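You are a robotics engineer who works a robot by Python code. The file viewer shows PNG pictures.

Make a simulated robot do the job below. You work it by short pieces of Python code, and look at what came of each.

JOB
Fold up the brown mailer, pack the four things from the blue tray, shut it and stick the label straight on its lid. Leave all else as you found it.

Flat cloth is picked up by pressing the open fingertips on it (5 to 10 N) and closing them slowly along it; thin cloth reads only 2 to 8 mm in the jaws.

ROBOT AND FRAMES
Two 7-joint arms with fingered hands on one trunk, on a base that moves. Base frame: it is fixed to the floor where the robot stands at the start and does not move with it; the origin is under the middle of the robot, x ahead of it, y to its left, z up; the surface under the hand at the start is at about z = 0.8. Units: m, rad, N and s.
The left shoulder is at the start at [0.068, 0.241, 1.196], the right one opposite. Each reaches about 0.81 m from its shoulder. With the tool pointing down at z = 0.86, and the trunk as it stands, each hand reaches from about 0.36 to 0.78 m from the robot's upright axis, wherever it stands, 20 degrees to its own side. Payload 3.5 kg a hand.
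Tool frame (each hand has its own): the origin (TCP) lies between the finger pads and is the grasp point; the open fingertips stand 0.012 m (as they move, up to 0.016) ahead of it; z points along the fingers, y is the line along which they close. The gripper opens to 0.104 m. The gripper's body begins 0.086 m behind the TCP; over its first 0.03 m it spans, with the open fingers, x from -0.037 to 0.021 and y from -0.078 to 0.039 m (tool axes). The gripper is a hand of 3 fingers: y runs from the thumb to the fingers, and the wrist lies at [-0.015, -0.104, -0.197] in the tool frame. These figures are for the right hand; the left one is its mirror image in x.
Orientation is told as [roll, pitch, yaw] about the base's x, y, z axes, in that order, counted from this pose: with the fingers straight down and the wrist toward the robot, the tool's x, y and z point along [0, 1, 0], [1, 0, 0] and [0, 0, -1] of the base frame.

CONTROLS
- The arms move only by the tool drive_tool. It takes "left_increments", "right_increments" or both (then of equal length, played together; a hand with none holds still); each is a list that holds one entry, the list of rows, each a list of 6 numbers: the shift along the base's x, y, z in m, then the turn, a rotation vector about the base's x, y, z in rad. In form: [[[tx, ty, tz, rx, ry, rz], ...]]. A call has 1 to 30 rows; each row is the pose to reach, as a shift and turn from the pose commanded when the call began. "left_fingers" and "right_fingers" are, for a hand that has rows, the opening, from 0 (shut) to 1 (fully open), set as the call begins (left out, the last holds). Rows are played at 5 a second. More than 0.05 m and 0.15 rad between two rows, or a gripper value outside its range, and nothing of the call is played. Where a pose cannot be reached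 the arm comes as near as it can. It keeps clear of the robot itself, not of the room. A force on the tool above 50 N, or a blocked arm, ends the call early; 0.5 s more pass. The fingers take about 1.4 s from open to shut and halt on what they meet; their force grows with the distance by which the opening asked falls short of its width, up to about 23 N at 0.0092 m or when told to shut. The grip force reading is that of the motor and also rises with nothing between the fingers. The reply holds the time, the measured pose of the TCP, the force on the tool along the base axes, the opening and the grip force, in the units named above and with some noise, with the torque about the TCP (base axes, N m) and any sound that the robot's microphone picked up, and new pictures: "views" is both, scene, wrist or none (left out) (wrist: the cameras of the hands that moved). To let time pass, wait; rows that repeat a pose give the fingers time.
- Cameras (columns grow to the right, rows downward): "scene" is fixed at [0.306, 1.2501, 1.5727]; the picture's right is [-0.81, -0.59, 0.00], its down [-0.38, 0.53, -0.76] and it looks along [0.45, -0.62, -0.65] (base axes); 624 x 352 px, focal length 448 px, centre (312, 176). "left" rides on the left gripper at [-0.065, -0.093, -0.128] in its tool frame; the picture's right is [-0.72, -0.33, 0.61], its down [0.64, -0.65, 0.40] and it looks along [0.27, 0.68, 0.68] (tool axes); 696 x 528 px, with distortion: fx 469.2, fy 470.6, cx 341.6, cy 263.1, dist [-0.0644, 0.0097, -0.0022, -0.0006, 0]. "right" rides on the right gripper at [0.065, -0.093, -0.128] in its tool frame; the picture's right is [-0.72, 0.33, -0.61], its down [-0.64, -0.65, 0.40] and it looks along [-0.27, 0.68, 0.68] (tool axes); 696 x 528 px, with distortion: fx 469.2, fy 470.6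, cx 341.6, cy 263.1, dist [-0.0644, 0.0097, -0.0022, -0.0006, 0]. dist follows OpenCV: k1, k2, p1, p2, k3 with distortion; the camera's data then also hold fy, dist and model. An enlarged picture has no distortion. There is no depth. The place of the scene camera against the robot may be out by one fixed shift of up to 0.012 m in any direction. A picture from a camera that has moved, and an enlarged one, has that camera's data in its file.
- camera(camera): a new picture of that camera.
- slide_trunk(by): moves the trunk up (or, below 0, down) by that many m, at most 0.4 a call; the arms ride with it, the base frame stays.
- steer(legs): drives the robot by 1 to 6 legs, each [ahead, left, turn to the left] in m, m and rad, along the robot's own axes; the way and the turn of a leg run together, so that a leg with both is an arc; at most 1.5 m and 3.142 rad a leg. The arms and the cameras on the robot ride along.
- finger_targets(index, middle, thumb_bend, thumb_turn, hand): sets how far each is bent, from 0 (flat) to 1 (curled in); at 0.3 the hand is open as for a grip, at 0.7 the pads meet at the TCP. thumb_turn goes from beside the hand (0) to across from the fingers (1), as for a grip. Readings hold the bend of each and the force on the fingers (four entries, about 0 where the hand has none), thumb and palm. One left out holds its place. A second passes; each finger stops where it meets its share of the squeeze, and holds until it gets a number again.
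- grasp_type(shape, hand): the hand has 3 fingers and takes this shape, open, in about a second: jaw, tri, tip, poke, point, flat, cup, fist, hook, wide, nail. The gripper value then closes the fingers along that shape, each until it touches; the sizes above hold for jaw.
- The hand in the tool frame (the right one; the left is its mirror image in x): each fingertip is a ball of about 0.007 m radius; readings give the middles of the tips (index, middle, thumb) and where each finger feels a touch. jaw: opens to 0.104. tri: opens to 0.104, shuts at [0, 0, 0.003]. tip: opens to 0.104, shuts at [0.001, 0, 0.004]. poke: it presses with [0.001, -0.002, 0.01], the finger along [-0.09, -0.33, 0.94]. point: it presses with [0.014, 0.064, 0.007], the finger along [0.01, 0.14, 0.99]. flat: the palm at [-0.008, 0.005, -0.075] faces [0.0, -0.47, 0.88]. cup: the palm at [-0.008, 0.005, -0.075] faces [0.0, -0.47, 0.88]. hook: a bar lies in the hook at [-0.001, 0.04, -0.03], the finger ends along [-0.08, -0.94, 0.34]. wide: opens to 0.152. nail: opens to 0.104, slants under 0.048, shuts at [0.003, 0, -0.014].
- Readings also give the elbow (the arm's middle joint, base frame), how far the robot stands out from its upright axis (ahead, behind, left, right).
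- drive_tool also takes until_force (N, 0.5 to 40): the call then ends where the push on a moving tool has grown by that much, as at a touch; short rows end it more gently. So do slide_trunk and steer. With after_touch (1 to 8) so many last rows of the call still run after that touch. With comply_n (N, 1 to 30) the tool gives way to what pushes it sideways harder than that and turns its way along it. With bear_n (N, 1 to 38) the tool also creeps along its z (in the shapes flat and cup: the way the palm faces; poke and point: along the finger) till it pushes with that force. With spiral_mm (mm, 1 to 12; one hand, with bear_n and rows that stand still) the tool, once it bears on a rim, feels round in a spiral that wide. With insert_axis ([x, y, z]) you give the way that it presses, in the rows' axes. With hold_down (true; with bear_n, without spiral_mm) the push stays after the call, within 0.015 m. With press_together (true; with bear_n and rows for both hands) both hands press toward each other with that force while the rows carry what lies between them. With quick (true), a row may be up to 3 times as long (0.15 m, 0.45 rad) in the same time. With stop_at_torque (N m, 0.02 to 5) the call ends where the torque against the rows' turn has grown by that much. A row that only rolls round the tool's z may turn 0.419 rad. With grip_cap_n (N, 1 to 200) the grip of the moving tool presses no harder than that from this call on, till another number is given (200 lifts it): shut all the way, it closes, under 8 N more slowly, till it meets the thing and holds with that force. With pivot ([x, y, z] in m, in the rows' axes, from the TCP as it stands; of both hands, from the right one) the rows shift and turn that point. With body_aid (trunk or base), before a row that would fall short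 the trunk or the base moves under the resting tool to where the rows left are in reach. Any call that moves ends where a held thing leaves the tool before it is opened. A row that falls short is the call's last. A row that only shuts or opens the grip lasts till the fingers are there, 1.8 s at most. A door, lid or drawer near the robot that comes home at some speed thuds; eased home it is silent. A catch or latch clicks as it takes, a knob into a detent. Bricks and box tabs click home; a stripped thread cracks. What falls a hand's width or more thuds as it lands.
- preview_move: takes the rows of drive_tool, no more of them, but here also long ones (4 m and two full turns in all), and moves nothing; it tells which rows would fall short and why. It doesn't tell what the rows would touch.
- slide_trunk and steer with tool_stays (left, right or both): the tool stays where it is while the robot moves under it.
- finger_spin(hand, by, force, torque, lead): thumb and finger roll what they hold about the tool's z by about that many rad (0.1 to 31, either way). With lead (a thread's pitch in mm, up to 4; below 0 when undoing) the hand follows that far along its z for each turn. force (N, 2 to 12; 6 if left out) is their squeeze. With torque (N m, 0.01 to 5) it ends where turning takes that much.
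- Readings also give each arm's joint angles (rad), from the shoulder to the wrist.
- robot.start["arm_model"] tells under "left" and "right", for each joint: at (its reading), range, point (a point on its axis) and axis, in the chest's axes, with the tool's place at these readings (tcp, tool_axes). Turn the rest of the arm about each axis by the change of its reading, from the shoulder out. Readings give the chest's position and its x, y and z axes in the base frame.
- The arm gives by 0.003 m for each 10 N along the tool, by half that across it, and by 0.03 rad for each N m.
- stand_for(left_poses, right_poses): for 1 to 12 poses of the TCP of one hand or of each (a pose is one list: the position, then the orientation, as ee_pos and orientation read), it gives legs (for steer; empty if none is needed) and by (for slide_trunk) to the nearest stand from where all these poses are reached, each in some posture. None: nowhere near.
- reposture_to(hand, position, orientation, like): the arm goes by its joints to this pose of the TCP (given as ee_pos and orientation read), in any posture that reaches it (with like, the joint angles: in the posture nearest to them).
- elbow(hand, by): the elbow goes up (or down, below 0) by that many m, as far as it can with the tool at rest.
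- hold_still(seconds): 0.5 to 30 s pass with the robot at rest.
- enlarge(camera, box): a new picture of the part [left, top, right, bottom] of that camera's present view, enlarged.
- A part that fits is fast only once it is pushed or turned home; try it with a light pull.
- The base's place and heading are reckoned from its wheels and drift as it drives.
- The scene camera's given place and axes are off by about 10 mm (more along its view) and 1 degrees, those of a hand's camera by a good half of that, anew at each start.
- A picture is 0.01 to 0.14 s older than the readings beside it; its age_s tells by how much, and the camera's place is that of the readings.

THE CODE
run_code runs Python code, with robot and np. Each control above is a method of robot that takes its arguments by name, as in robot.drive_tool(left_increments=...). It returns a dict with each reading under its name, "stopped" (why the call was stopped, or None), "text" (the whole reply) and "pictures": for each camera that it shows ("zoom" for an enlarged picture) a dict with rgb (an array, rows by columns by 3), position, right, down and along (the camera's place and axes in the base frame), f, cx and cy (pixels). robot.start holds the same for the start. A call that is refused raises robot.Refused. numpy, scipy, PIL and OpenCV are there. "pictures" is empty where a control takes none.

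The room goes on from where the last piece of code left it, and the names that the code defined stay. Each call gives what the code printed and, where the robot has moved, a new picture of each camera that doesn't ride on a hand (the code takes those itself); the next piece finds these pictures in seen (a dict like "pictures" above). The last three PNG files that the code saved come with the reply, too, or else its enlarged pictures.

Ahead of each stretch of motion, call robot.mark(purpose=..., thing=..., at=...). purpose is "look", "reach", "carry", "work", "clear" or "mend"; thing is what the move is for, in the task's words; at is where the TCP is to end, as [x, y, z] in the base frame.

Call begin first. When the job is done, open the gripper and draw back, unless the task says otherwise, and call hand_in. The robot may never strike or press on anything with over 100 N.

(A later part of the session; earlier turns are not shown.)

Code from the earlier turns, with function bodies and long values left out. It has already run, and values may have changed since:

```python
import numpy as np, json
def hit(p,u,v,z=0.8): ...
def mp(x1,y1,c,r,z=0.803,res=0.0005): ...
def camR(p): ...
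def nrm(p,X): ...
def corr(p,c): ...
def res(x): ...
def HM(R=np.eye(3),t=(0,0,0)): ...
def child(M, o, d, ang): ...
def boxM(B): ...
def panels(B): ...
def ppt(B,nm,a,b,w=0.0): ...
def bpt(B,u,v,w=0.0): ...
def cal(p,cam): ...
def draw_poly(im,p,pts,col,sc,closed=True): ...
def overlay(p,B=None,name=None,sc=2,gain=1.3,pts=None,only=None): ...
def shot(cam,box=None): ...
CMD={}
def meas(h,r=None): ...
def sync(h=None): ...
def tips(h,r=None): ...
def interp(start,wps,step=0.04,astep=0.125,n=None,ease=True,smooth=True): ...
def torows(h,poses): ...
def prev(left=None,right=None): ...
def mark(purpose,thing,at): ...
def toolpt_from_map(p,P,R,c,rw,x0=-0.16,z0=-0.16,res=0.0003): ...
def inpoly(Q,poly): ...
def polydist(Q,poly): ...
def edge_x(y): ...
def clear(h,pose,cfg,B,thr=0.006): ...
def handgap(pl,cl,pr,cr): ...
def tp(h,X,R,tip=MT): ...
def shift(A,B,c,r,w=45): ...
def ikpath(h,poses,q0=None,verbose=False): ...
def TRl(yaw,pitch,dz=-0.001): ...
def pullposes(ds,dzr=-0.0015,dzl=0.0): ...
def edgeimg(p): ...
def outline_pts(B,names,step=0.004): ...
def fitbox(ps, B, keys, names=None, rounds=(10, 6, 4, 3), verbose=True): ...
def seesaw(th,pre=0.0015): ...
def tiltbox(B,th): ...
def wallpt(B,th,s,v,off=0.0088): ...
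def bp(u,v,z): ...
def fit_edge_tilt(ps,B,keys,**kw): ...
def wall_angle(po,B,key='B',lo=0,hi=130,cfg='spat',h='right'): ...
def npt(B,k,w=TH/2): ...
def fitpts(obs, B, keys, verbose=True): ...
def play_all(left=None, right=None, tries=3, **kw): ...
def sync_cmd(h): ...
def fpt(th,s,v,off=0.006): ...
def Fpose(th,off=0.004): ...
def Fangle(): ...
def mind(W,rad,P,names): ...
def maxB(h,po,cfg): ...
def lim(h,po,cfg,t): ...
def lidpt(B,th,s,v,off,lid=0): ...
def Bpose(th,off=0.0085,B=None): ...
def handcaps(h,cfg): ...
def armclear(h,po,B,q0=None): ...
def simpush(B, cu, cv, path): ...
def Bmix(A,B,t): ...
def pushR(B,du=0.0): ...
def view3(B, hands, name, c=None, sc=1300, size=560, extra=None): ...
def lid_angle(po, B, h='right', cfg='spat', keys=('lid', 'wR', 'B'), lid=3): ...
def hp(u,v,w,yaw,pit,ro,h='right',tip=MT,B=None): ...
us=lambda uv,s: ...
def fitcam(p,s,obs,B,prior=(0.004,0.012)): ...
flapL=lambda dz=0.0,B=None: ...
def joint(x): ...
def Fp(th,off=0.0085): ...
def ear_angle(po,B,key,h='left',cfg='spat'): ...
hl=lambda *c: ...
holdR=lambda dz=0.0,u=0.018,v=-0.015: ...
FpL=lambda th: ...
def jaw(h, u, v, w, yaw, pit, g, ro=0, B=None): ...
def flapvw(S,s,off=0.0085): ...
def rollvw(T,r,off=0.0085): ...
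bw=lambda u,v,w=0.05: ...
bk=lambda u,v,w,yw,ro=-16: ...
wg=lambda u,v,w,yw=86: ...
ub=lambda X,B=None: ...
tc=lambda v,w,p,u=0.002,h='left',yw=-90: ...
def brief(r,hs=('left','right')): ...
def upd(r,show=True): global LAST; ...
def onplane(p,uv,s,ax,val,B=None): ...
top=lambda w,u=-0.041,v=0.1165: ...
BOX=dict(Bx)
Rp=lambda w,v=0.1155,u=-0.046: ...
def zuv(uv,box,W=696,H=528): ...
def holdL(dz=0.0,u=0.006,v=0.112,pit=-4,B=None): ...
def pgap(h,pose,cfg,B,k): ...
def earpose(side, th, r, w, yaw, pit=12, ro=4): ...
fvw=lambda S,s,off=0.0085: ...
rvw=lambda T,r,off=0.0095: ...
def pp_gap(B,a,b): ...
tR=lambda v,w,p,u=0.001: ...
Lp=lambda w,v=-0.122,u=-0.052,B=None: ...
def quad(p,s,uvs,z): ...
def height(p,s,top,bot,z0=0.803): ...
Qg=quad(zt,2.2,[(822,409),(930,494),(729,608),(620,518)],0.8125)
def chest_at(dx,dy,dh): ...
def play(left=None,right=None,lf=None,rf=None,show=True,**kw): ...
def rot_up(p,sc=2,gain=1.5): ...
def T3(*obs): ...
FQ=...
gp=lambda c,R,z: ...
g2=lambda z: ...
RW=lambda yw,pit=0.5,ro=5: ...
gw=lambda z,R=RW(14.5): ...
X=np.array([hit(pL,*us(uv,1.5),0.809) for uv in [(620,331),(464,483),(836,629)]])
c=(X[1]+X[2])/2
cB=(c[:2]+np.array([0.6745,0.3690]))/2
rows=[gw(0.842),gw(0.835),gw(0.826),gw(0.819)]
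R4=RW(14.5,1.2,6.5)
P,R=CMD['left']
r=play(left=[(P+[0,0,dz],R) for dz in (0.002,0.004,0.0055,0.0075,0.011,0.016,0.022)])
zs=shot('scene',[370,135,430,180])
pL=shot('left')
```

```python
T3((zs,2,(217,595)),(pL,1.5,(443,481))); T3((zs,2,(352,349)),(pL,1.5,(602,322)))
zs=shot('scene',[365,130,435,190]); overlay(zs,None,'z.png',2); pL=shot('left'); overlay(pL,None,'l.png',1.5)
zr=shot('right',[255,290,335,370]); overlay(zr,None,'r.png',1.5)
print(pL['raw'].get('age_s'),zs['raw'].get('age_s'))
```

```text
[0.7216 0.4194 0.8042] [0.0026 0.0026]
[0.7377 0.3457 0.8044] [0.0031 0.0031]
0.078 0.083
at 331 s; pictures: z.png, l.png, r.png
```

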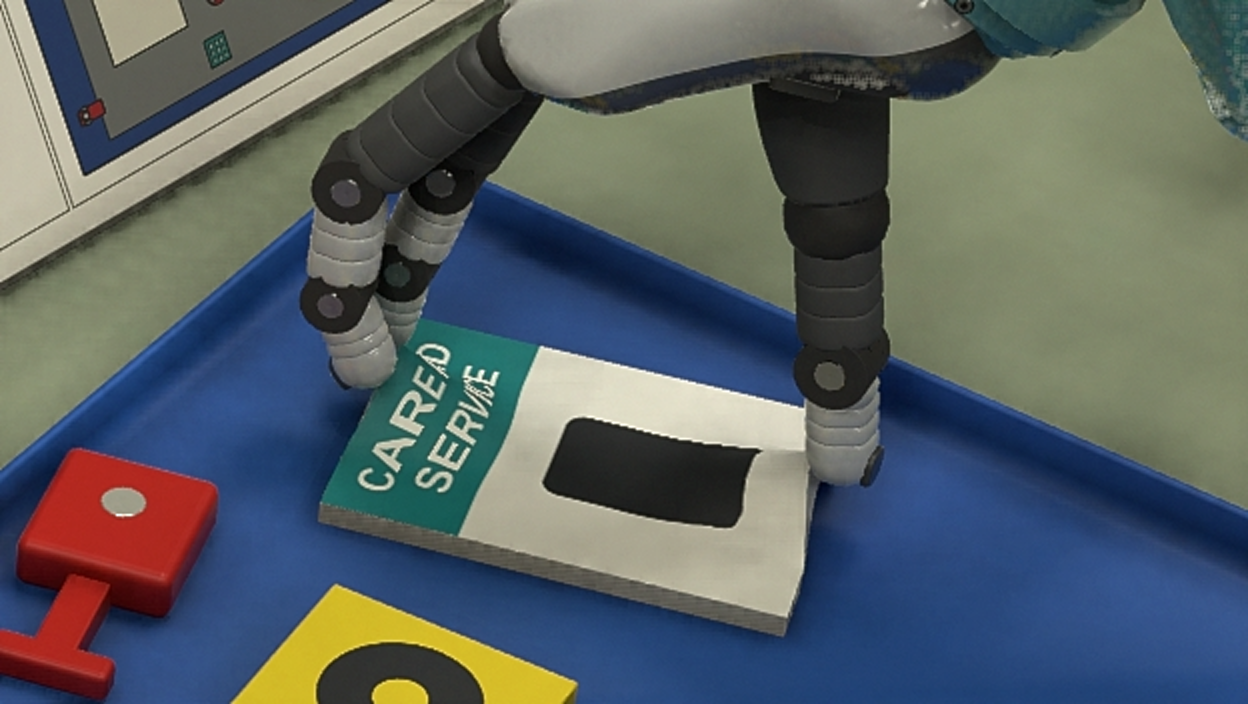

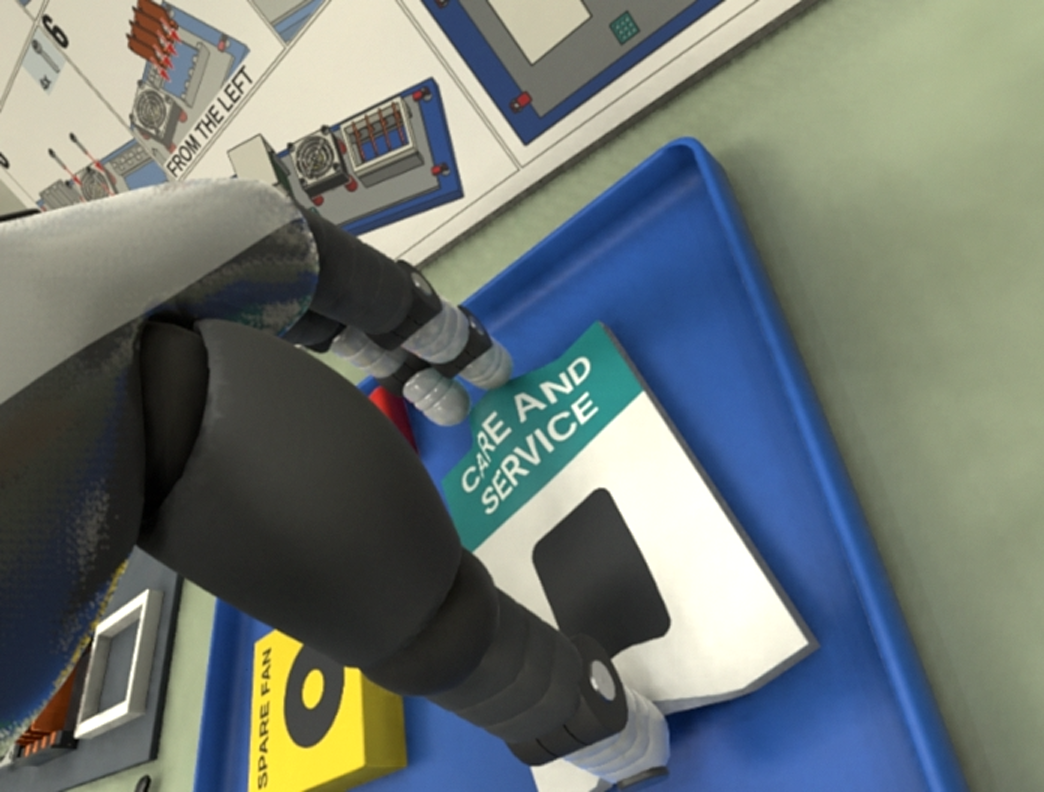

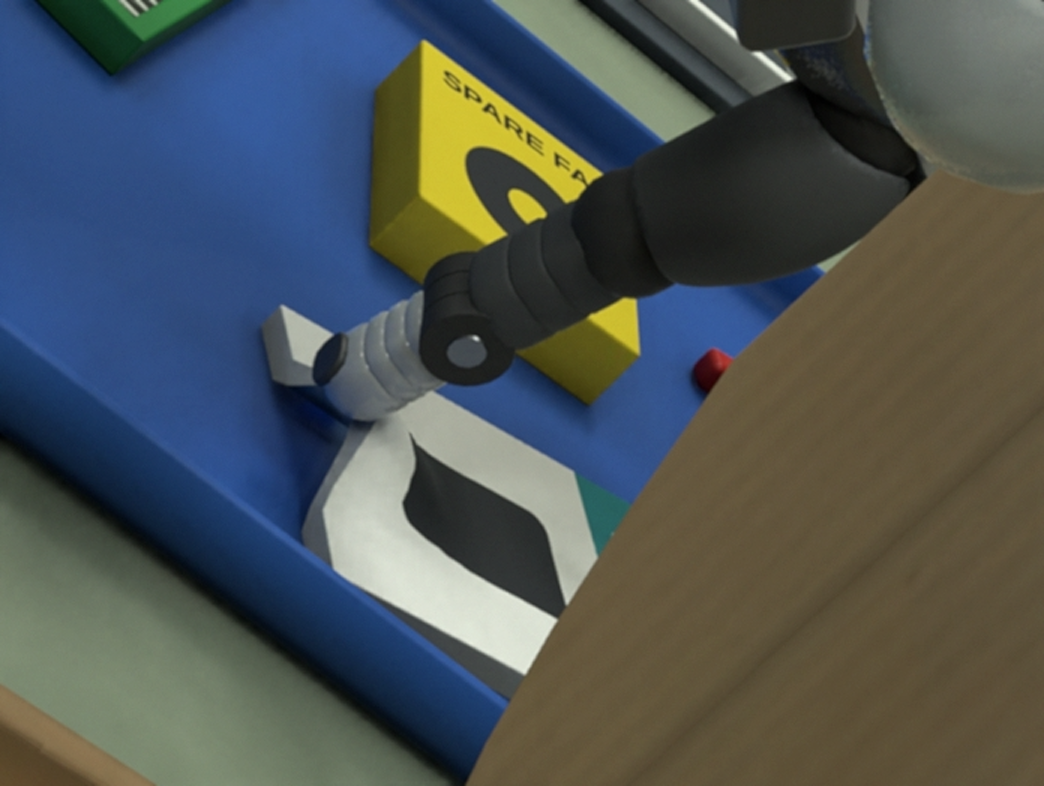

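```python
r=upd(robot.hold_still(seconds=0.8)); print(r['text'])
zr=shot('right',[255,300,315,360]); overlay(zr,None,'r.png',1.5)
zl=shot('left',[250,190,450,390]); overlay(zl,None,'l.png',1.5)
```

```text
t 331.5 stopped: None [('left_mean force', [0.19, -0.29, 1.56]), ('right_mean force', [-0.18, -0.22, 0.0])]
  extra: ['left_touch: [[-0.0059, 0.0475, 0.0071], [0.011, 0.0487, 0.0065], [0.0001, -0.0476, 0.0067]]']
  left [0.6776, 0.3678, 0.831] [ 6.7 -1.2 14.8] F [0.3, -0.3, 2.3] T [0.0, -0.01, -0.03] w 0.0936 g 5.2 ff [2.5, 0.8, 0.0, 0.0, 3.3, 0.0]
  right [0.4634, -0.2059, 1.0996] [  0.2 -32.1  87.6] F [0.2, -0.7, -1.1] T [-0.03, 0.03, 0.0] w 0.0437 g 0.1 ff [0.0, 0.0, 0.0, 0.1, 0.1, 0.0]
t: 331.5
left_ee_pos: [0.6776, 0.3678, 0.831]
left_orientation: [0.117, -0.021, 0.259]
left_contact_force: [0.3, -0.3, 2.3]
left_mean force: [0.19, -0.29, 1.56]
left_wrist_torque: [0.0, -0.01, -0.03]
left_gripper_width: 0.0936
left_grip_force: 5.2
left_shape: wide
left_bend: [0.34, 0.35, 0.34, 0.98]
left_finger forces: [2.5, 0.8, 0.0, 0.0, 3.3, 0.0]
left_fingertips: [[-0.0062, 0.0531, 0.0029], [0.0114, 0.0527, 0.0038], [0.0007, -0.0529, 0.0029]]
left_touch: [[-0.0059, 0.0475, 0.0071], [0.011, 0.0487, 0.0065], [0.0001, -0.0476, 0.0067]]
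left_joint angles: [0.487, 1.391, -0.925, 2.21, 0.375, -1.33, 1.613]
left_elbow: [0.4594, 0.5649, 1.1294]
right_ee_pos: [0.4634, -0.2059, 1.0996]
right_orientation: [0.004, -0.56, 1.529]
right_contact_force: [0.2, -0.7, -1.1]
right_mean force: [-0.18, -0.22, 0.0]
right_wrist_torque: [-0.03, 0.03, 0.0]
right_gripper_width: 0.0437
right_grip_force: 0.1
right_shape: jaw
right_bend: [0.54, 0.54, 0.53, 1.0]
right_finger forces: [0.0, 0.0, 0.0, 0.1, 0.1, 0.0]
right_fingertips: [[0.006, 0.0283, 0.0042], [-0.0121, 0.0276, 0.0038], [-0.0005, -0.0288, 0.0029]]
right_joint angles: [0.979, 0.897, -0.485, 1.777, 2.339, -1.571, -1.005]
right_elbow: [0.2228, -0.417, 1.0827]
trunk travel left (down, up): [-0.292, 0.462]
robot x, y, heading: [0.1642, 0.106, -0.356]
stands out: [0.517, 0.24, 0.602, 0.545]
chest position: [0.212, 0.085, 1.198]
chest axes: [[0.9297, -0.3432, -0.1336], [0.3464, 0.9381, 0.0001], [0.1253, -0.0464, 0.991]]
stops so far: 1, the hardest at 51 N
at 331 s; pictures: scene, r.png, l.png
```

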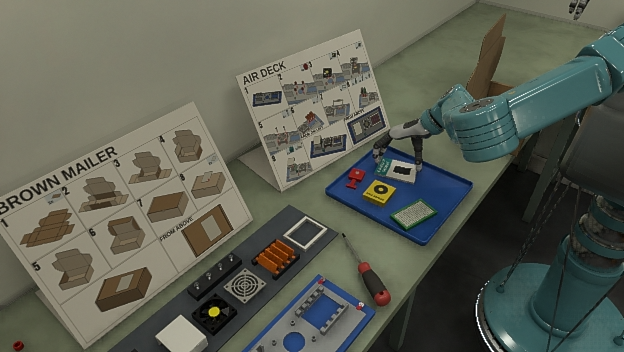

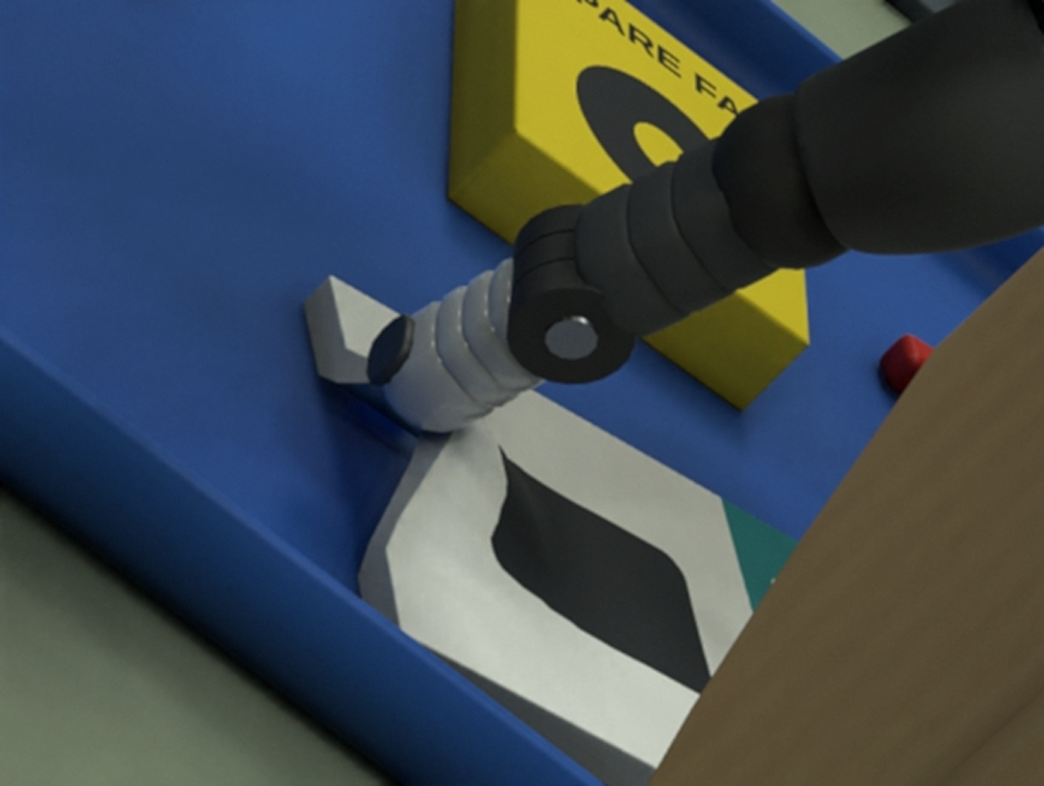

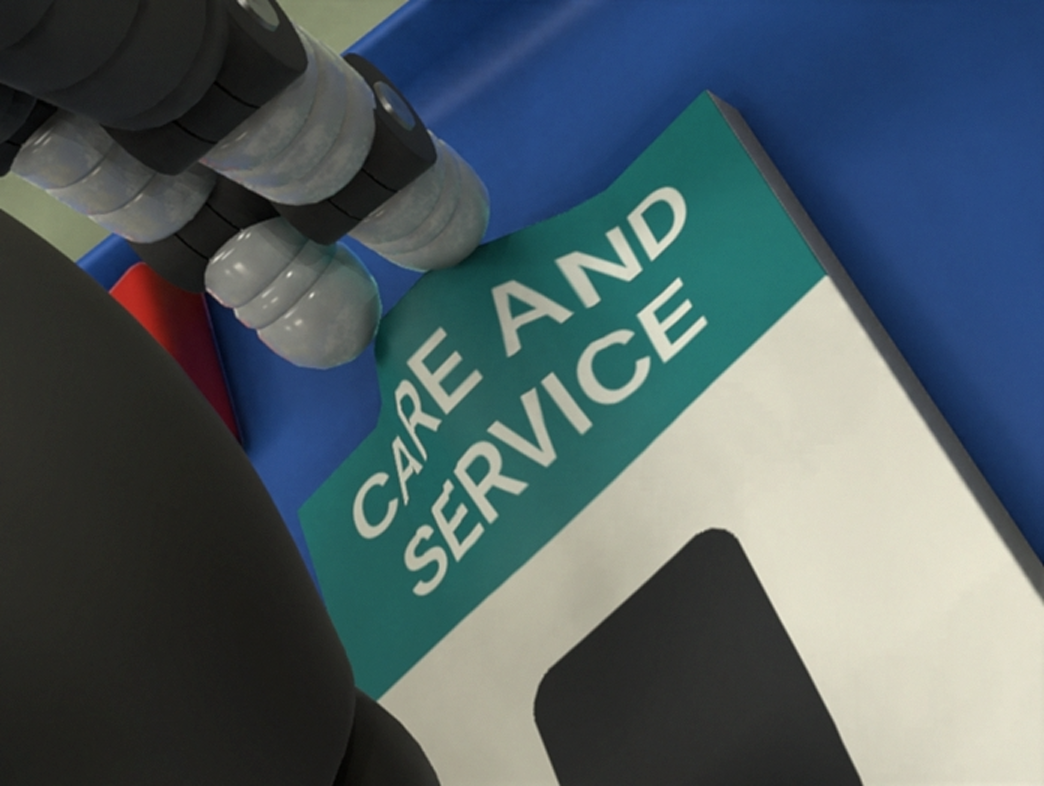

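```python
P,R=CMD['left']
r=play(left=[(P+[0,0,dz],R) for dz in (0.002,0.005,0.008,0.011,0.013,0.013,0.013)])
print(np.round(tips('left'),4),r['left_fingertips'])
zs=shot('scene',[365,130,435,190]); overlay(zs,None,'z.png',2); pL=shot('left'); overlay(pL,None,'l.png',1.5)
zr=shot('right',[255,290,335,370]); overlay(zr,None,'r.png',1.5)
```

```text
t 332.6 stopped: stopped in row 4 (left hand): the held thing left the tool; the commanded pose is now the measured one []
  extra: ['stopped in row 4 (left hand): the held thing left the tool; the commanded pose is now the measured one']
  left [0.6775, 0.3694, 0.8365] [ 6.9 -1.2 14.8] F [-1.0, 0.7, 1.1] T [0.01, 0.0, -0.02] w 0.09 g 9.2 ff [0.1, 0.1, 0.0, 0.0, 0.0, 0.0]
  right [0.4635, -0.2058, 1.0996] [  0.3 -32.1  87.6] F [-0.3, 0.8, -0.1] T [0.02, -0.04, 0.02] w 0.0437 g 0.1 ff [0.1, 0.0, 0.0, 0.0, 0.0, 0.0]
[[0.7223 0.3751 0.8319]
 [0.7223 0.3934 0.8349]
 [0.6375 0.3596 0.8308]] [[-0.0066, 0.0447, 0.0048], [0.0114, 0.0494, 0.004], [0.0002, -0.0413, 0.0049]]
at 333 s; pictures: scene, z.png, l.png, r.png
```

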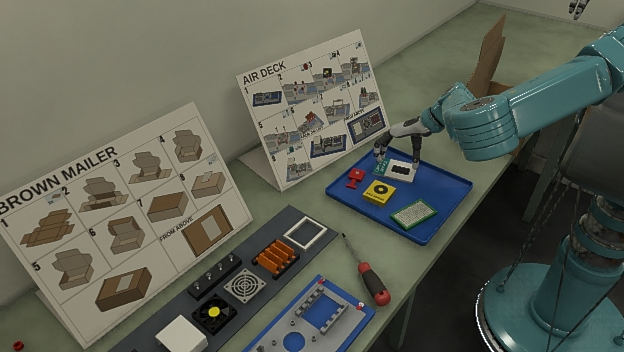

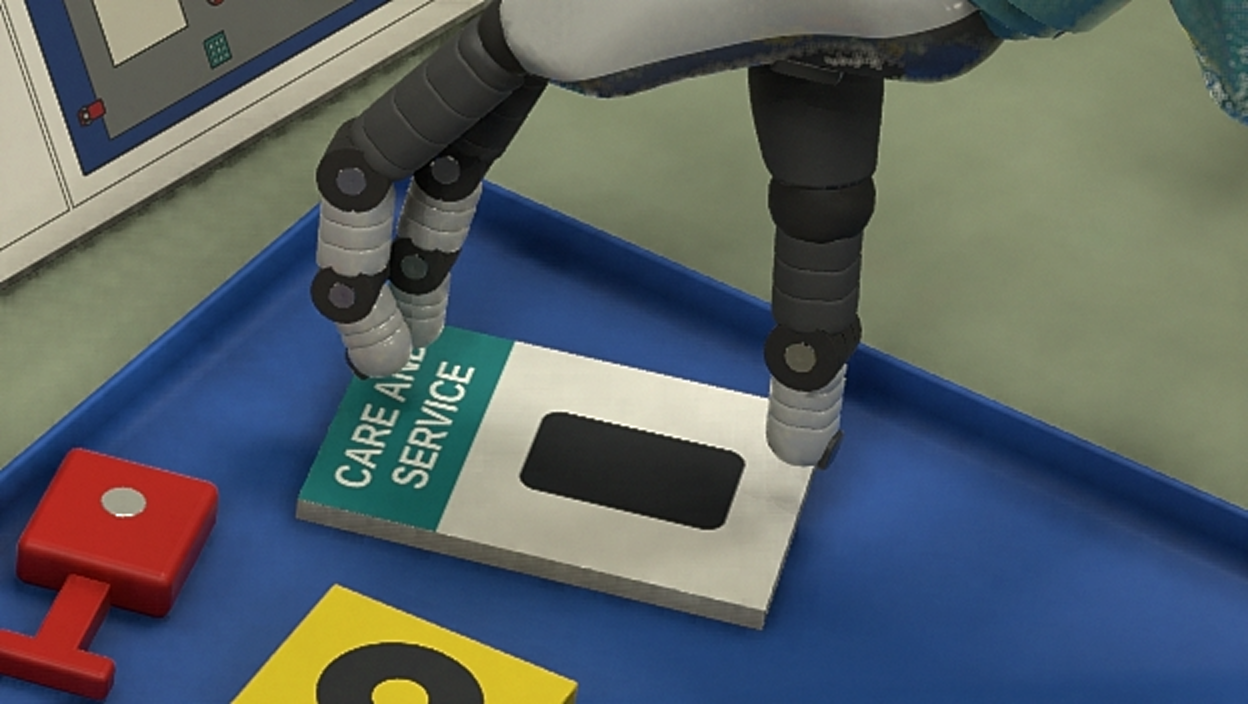

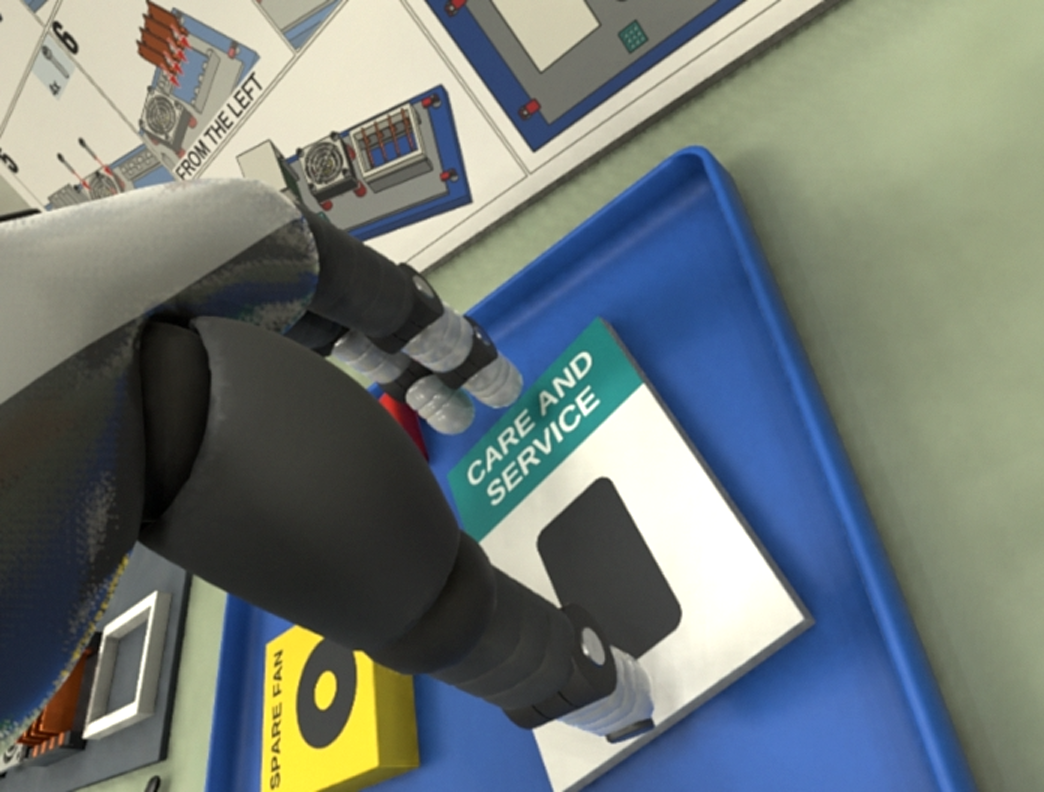

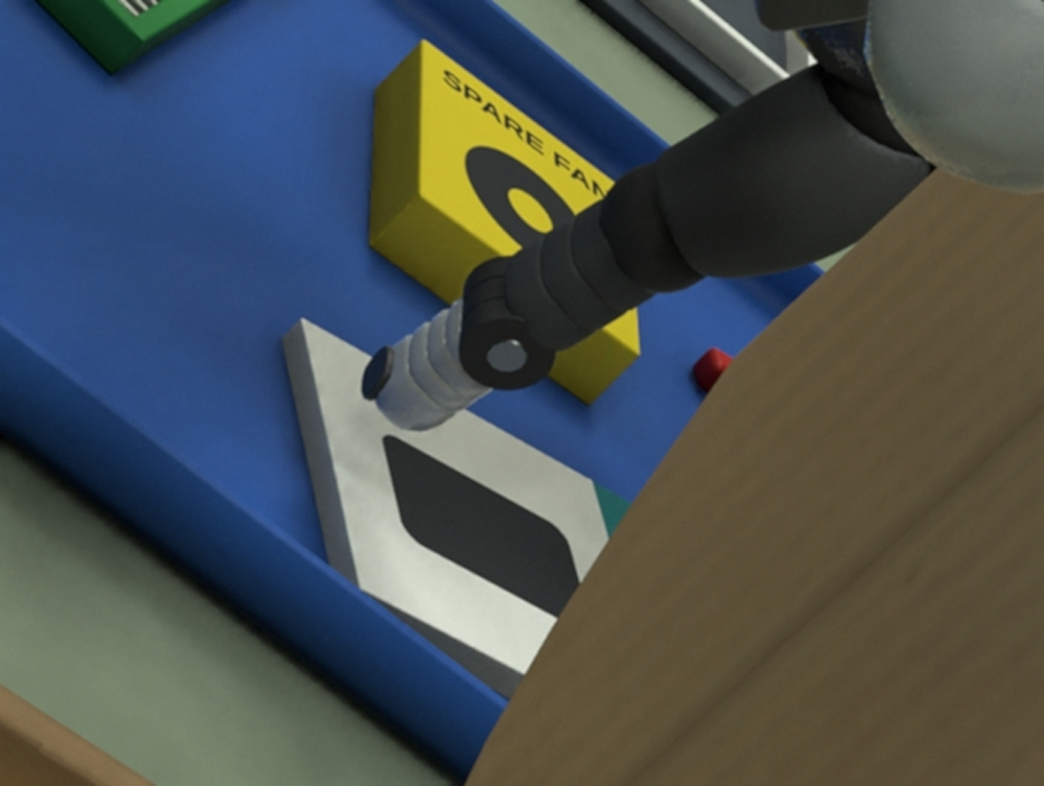

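```python
r=upd(robot.hold_still(seconds=0.8))
Qb=quad(zs,2,[(395,317),(822,410),(764,612),(298,499)],0.809)
zz=shot('scene',[378,158,398,180]); overlay(zz,None,'z.png',2)
```

```text
t 333.4 stopped: None [('left_mean force', [-0.1, -0.2, -0.12]), ('right_mean force', [-0.05, -0.06, -0.1])]
  left [0.6775, 0.3694, 0.8365] [ 6.9 -1.2 14.8] F [-0.2, -0.8, -0.7] T [-0.02, -0.01, 0.03] w 0.0906 g 0.2 ff [0.0, 0.0, 0.0, 0.0, 0.1, 0.0]
  right [0.4635, -0.2058, 1.0996] [  0.3 -32.1  87.6] F [-0.2, 0.3, -0.3] T [-0.02, 0.01, -0.03] w 0.0437 g 0.2 ff [0.1, 0.1, 0.0, 0.0, 0.1, 0.0]
c [0.6793 0.378  0.809 ] sides [0.1005, 0.0751, 0.1059, 0.073] dirs [-163.7, 107.0, 15.1, -77.2]
at 333 s; pictures: scene, z.png
```

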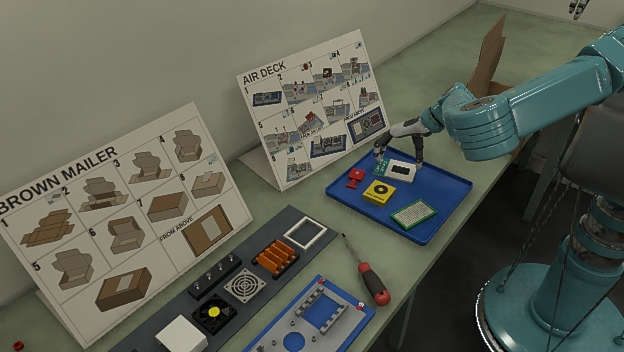

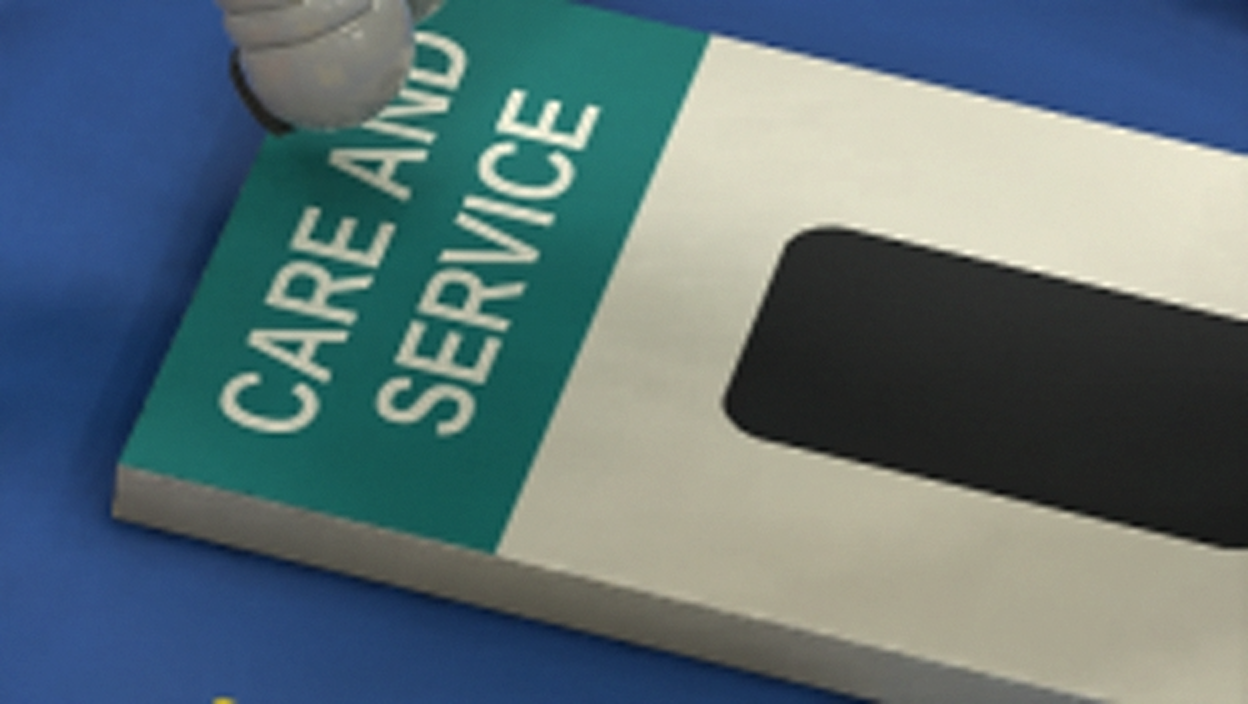

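```python
OFF=np.array([0.001,-0.0065,0]); sync_cmd('left')
cF=(Qg.mean(0)+FQ.mean(0))/2+OFF; RF=RW(-18,0.5,2)
gq=lambda c,R,z:(np.array([c[0],c[1],z])-R@[0.0012,0,0],R)
P,R=CMD['left']
rows=interp(CMD['left'],[(P+[-0.025,0.03,0.018],RW(6,0.5,4)),gq(cF+[0.01,-0.012,0],RF,0.848),gq(cF,RF,0.828)],step=0.036)
prev(left=rows+[gq(cF,RF,0.816)])
mark('reach','filter',gq(cF,RF,0.8165)[0])
r=play(left=rows,lf=0.48,grip_cap_n=200); print(np.round(tips('left'),4))
pL=shot('left'); overlay(pL,None,'l.png',1.5,pts=list(Qg+OFF))
zs=shot('scene',[375,180,455,235]); overlay(zs,None,'z.png',2)
```

```text
every row is in reach
left fingertips at the last pose, as now bent (base frame): [[0.61, 0.473, 0.812], [0.615, 0.489, 0.813], [0.514, 0.511, 0.813]]
t 335.1 stopped: None []
  left [0.5628, 0.4944, 0.8272] [  1.8  -0.5 -17.9] F [-0.2, -0.2, 1.2] T [0.0, 0.01, 0.0] w 0.0717 g 0.1 ff [0.0, 0.0, 0.0, 0.0, 0.0, 0.1]
  right [0.4637, -0.2057, 1.0996] [  0.3 -32.1  87.6] F [0.6, 0.1, -1.2] T [0.0, -0.01, -0.01] w 0.0437 g 0.1 ff [0.0, 0.0, 0.1, 0.1, 0.1, 0.0]
[[0.6009 0.4758 0.8237]
 [0.6072 0.4923 0.8243]
 [0.5208 0.5082 0.824 ]]
at 335 s; pictures: scene, l.png, z.png
```

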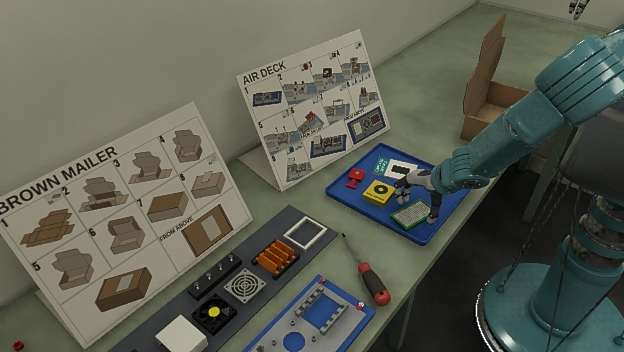

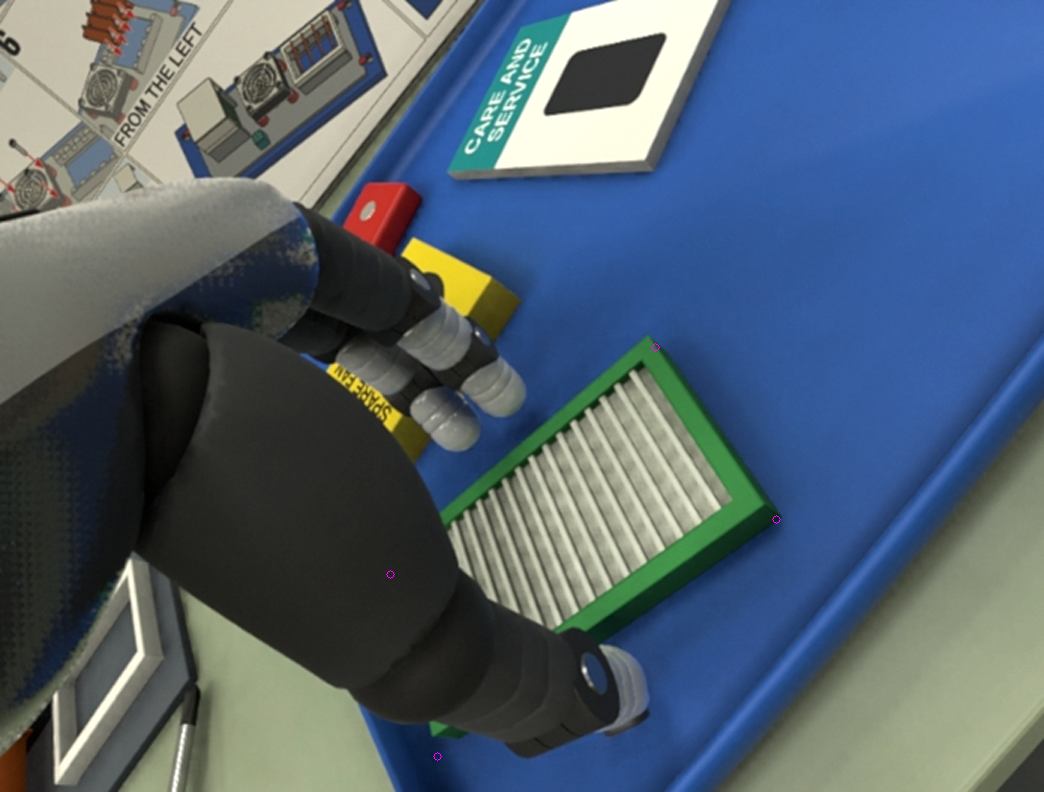

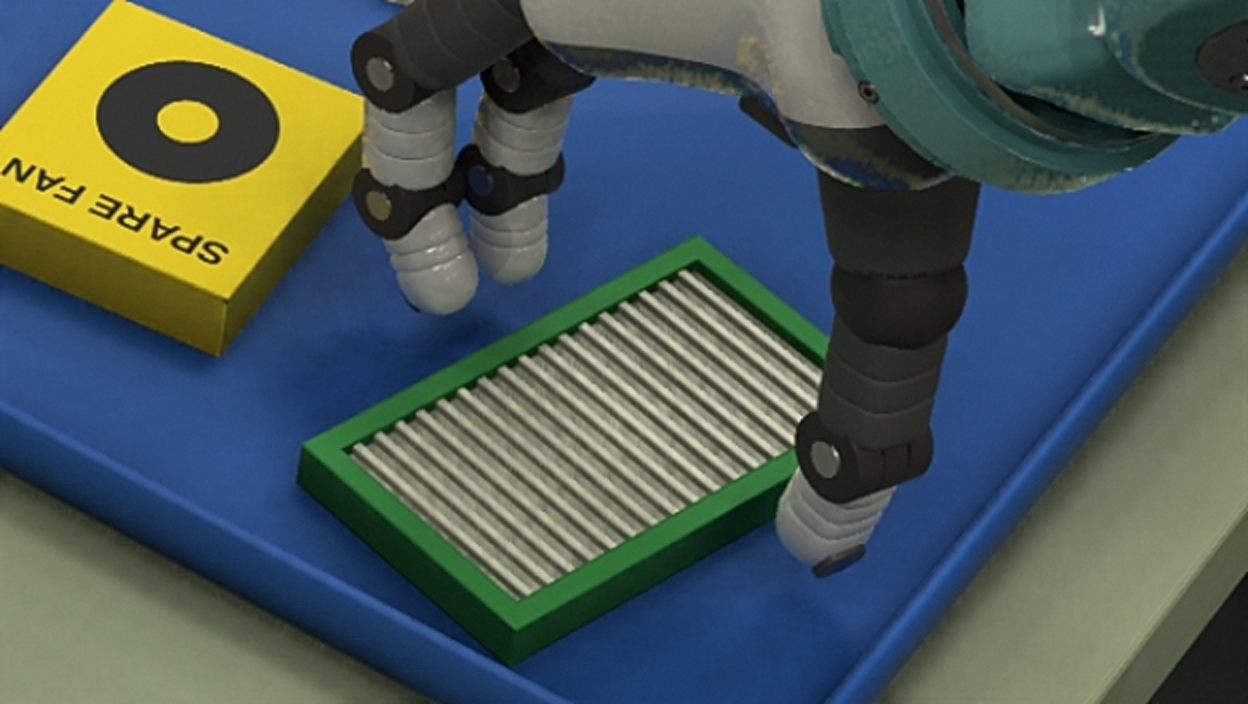

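```python
cF=cF+[0.0015,0.0,0]
r=play(left=[gq(cF,RF,z) for z in (0.823,0.819,0.8165)],show=False)
mark('work','filter',CMD['left'][0])
r=play(left=[gq(cF,RF,0.816)]*5,lf=0.28,grip_cap_n=12,bear_n=3); print(np.round(tips('left'),4),r['left_fingertips']); sync_cmd('left')
P,R=CMD['left']; mark('carry','filter',bpt(BOX,0.005,-0.047,0.016))
r=play(left=[(P+[0,0,dz],R) for dz in (0.003,0.009,0.019,0.032)]); print(r['left_fingertips'])
pL=shot('left'); overlay(pL,None,'l.png',1.5)
zs=shot('scene',[375,170,455,235]); overlay(zs,None,'z.png',2)
```

```text
t 338.2 stopped: None [('left_mean force', [-0.25, -0.78, 3.29]), ('right_mean force', [-0.12, -0.1, -0.04])]
  extra: ['left_touch: [[-0.007, 0.0287, 0.0049], [0.0104, 0.0277, 0.0046], [-0.0007, -0.029, 0.0045]]']
  left [0.5638, 0.4961, 0.8157] [  1.8  -0.3 -17.9] F [-0.2, 0.0, 3.5] T [0.0, 0.04, 0.06] w 0.0508 g 11.7 ff [6.7, 4.8, 0.0, 0.1, 13.2, 0.0]
  right [0.4634, -0.206, 1.0996] [  0.2 -32.1  87.6] F [-0.5, -0.6, 0.2] T [-0.01, 0.05, -0.01] w 0.0437 g 0.0 ff [0.1, 0.0, 0.0, 0.1, 0.0, 0.0]
[[0.5928 0.4801 0.8115]
 [0.598  0.496  0.8123]
 [0.5325 0.5067 0.8128]] [[-0.0064, 0.0325, 0.0042], [0.0103, 0.0326, 0.0039], [0.0004, -0.0331, 0.0027]]
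t 339.5 stopped: None []
  extra: ['left_touch: [[-0.0061, 0.028, 0.0042], [0.011, 0.0279, 0.0042], [0.0013, -0.0281, 0.0028]]']
  left [0.5647, 0.4951, 0.8471] [  1.8  -0.5 -17.8] F [-0.7, -0.2, 0.4] T [-0.01, -0.01, -0.02] w 0.05 g 12.1 ff [6.0, 5.1, 0.0, 0.0, 11.0, 0.1]
  right [0.4635, -0.2058, 1.0996] [  0.3 -32.1  87.6] F [-0.2, 0.1, 0.3] T [-0.03, -0.02, -0.06] w 0.0437 g 0.1 ff [0.0, 0.0, 0.1, 0.0, 0.1, 0.0]
[[-0.0064, 0.0325, 0.0042], [0.0103, 0.0326, 0.0039], [0.0014, -0.0328, 0.0029]]
at 339 s; pictures: scene, l.png, z.png
```

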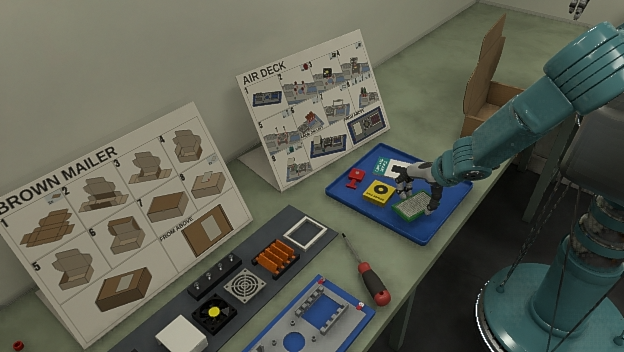

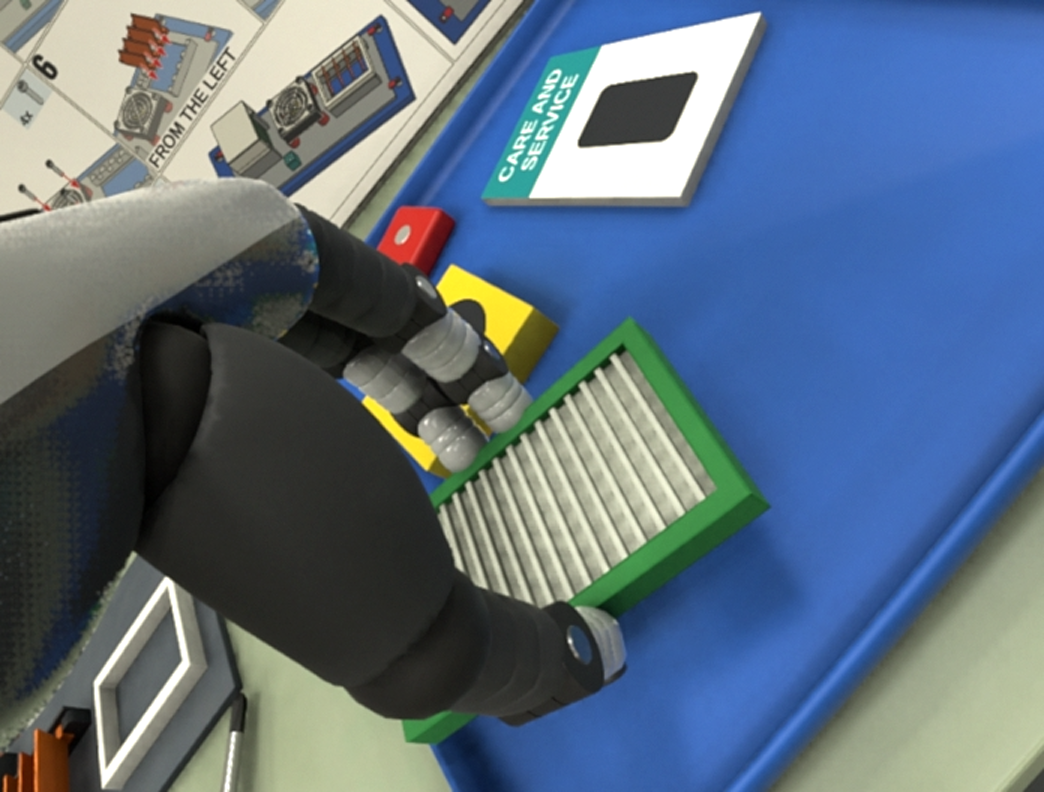

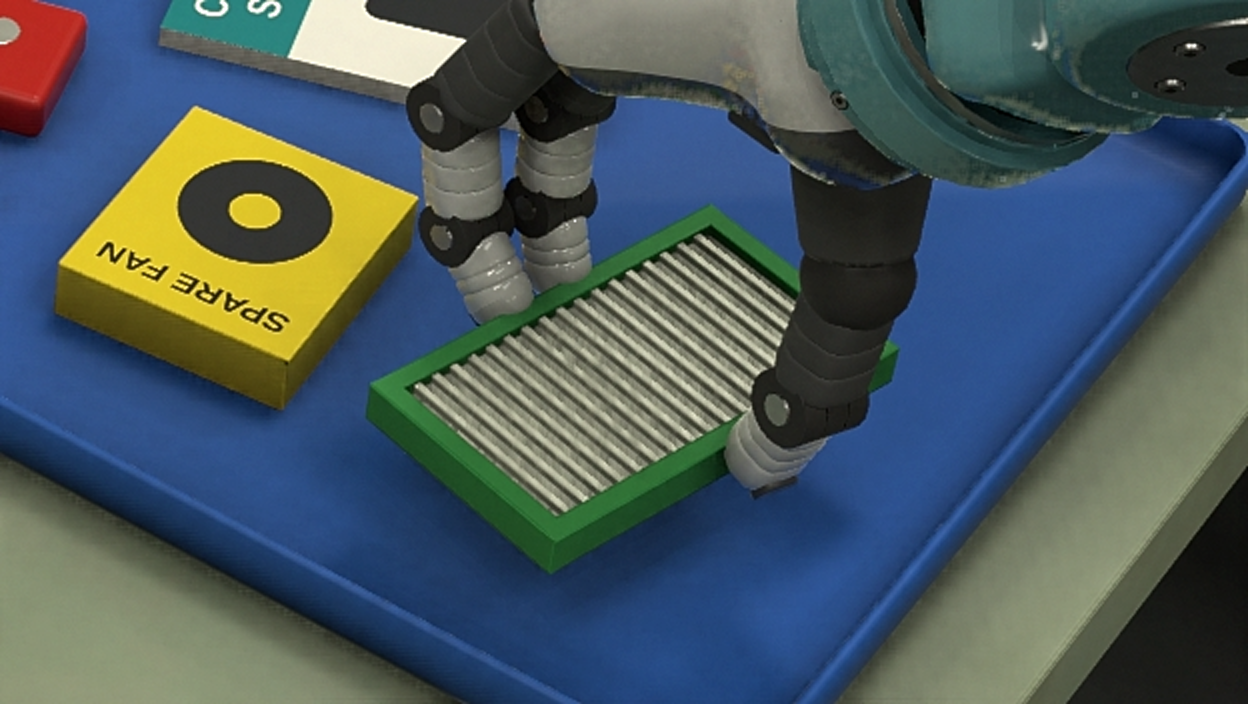

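```python
pR=shot('right'); zs=shot('scene',[440,0,600,160])
Bx=dict(BOX,x=0.526,y=-0.0125)
overlay(pR,Bx,'r.png',2,only=['base','F','sL','sR','B','lid','wL']); overlay(zs,dict(Bx,x=0.525,y=-0.006),'z.png',2)
```

```text
at 339 s; pictures: r.png, z.png
```

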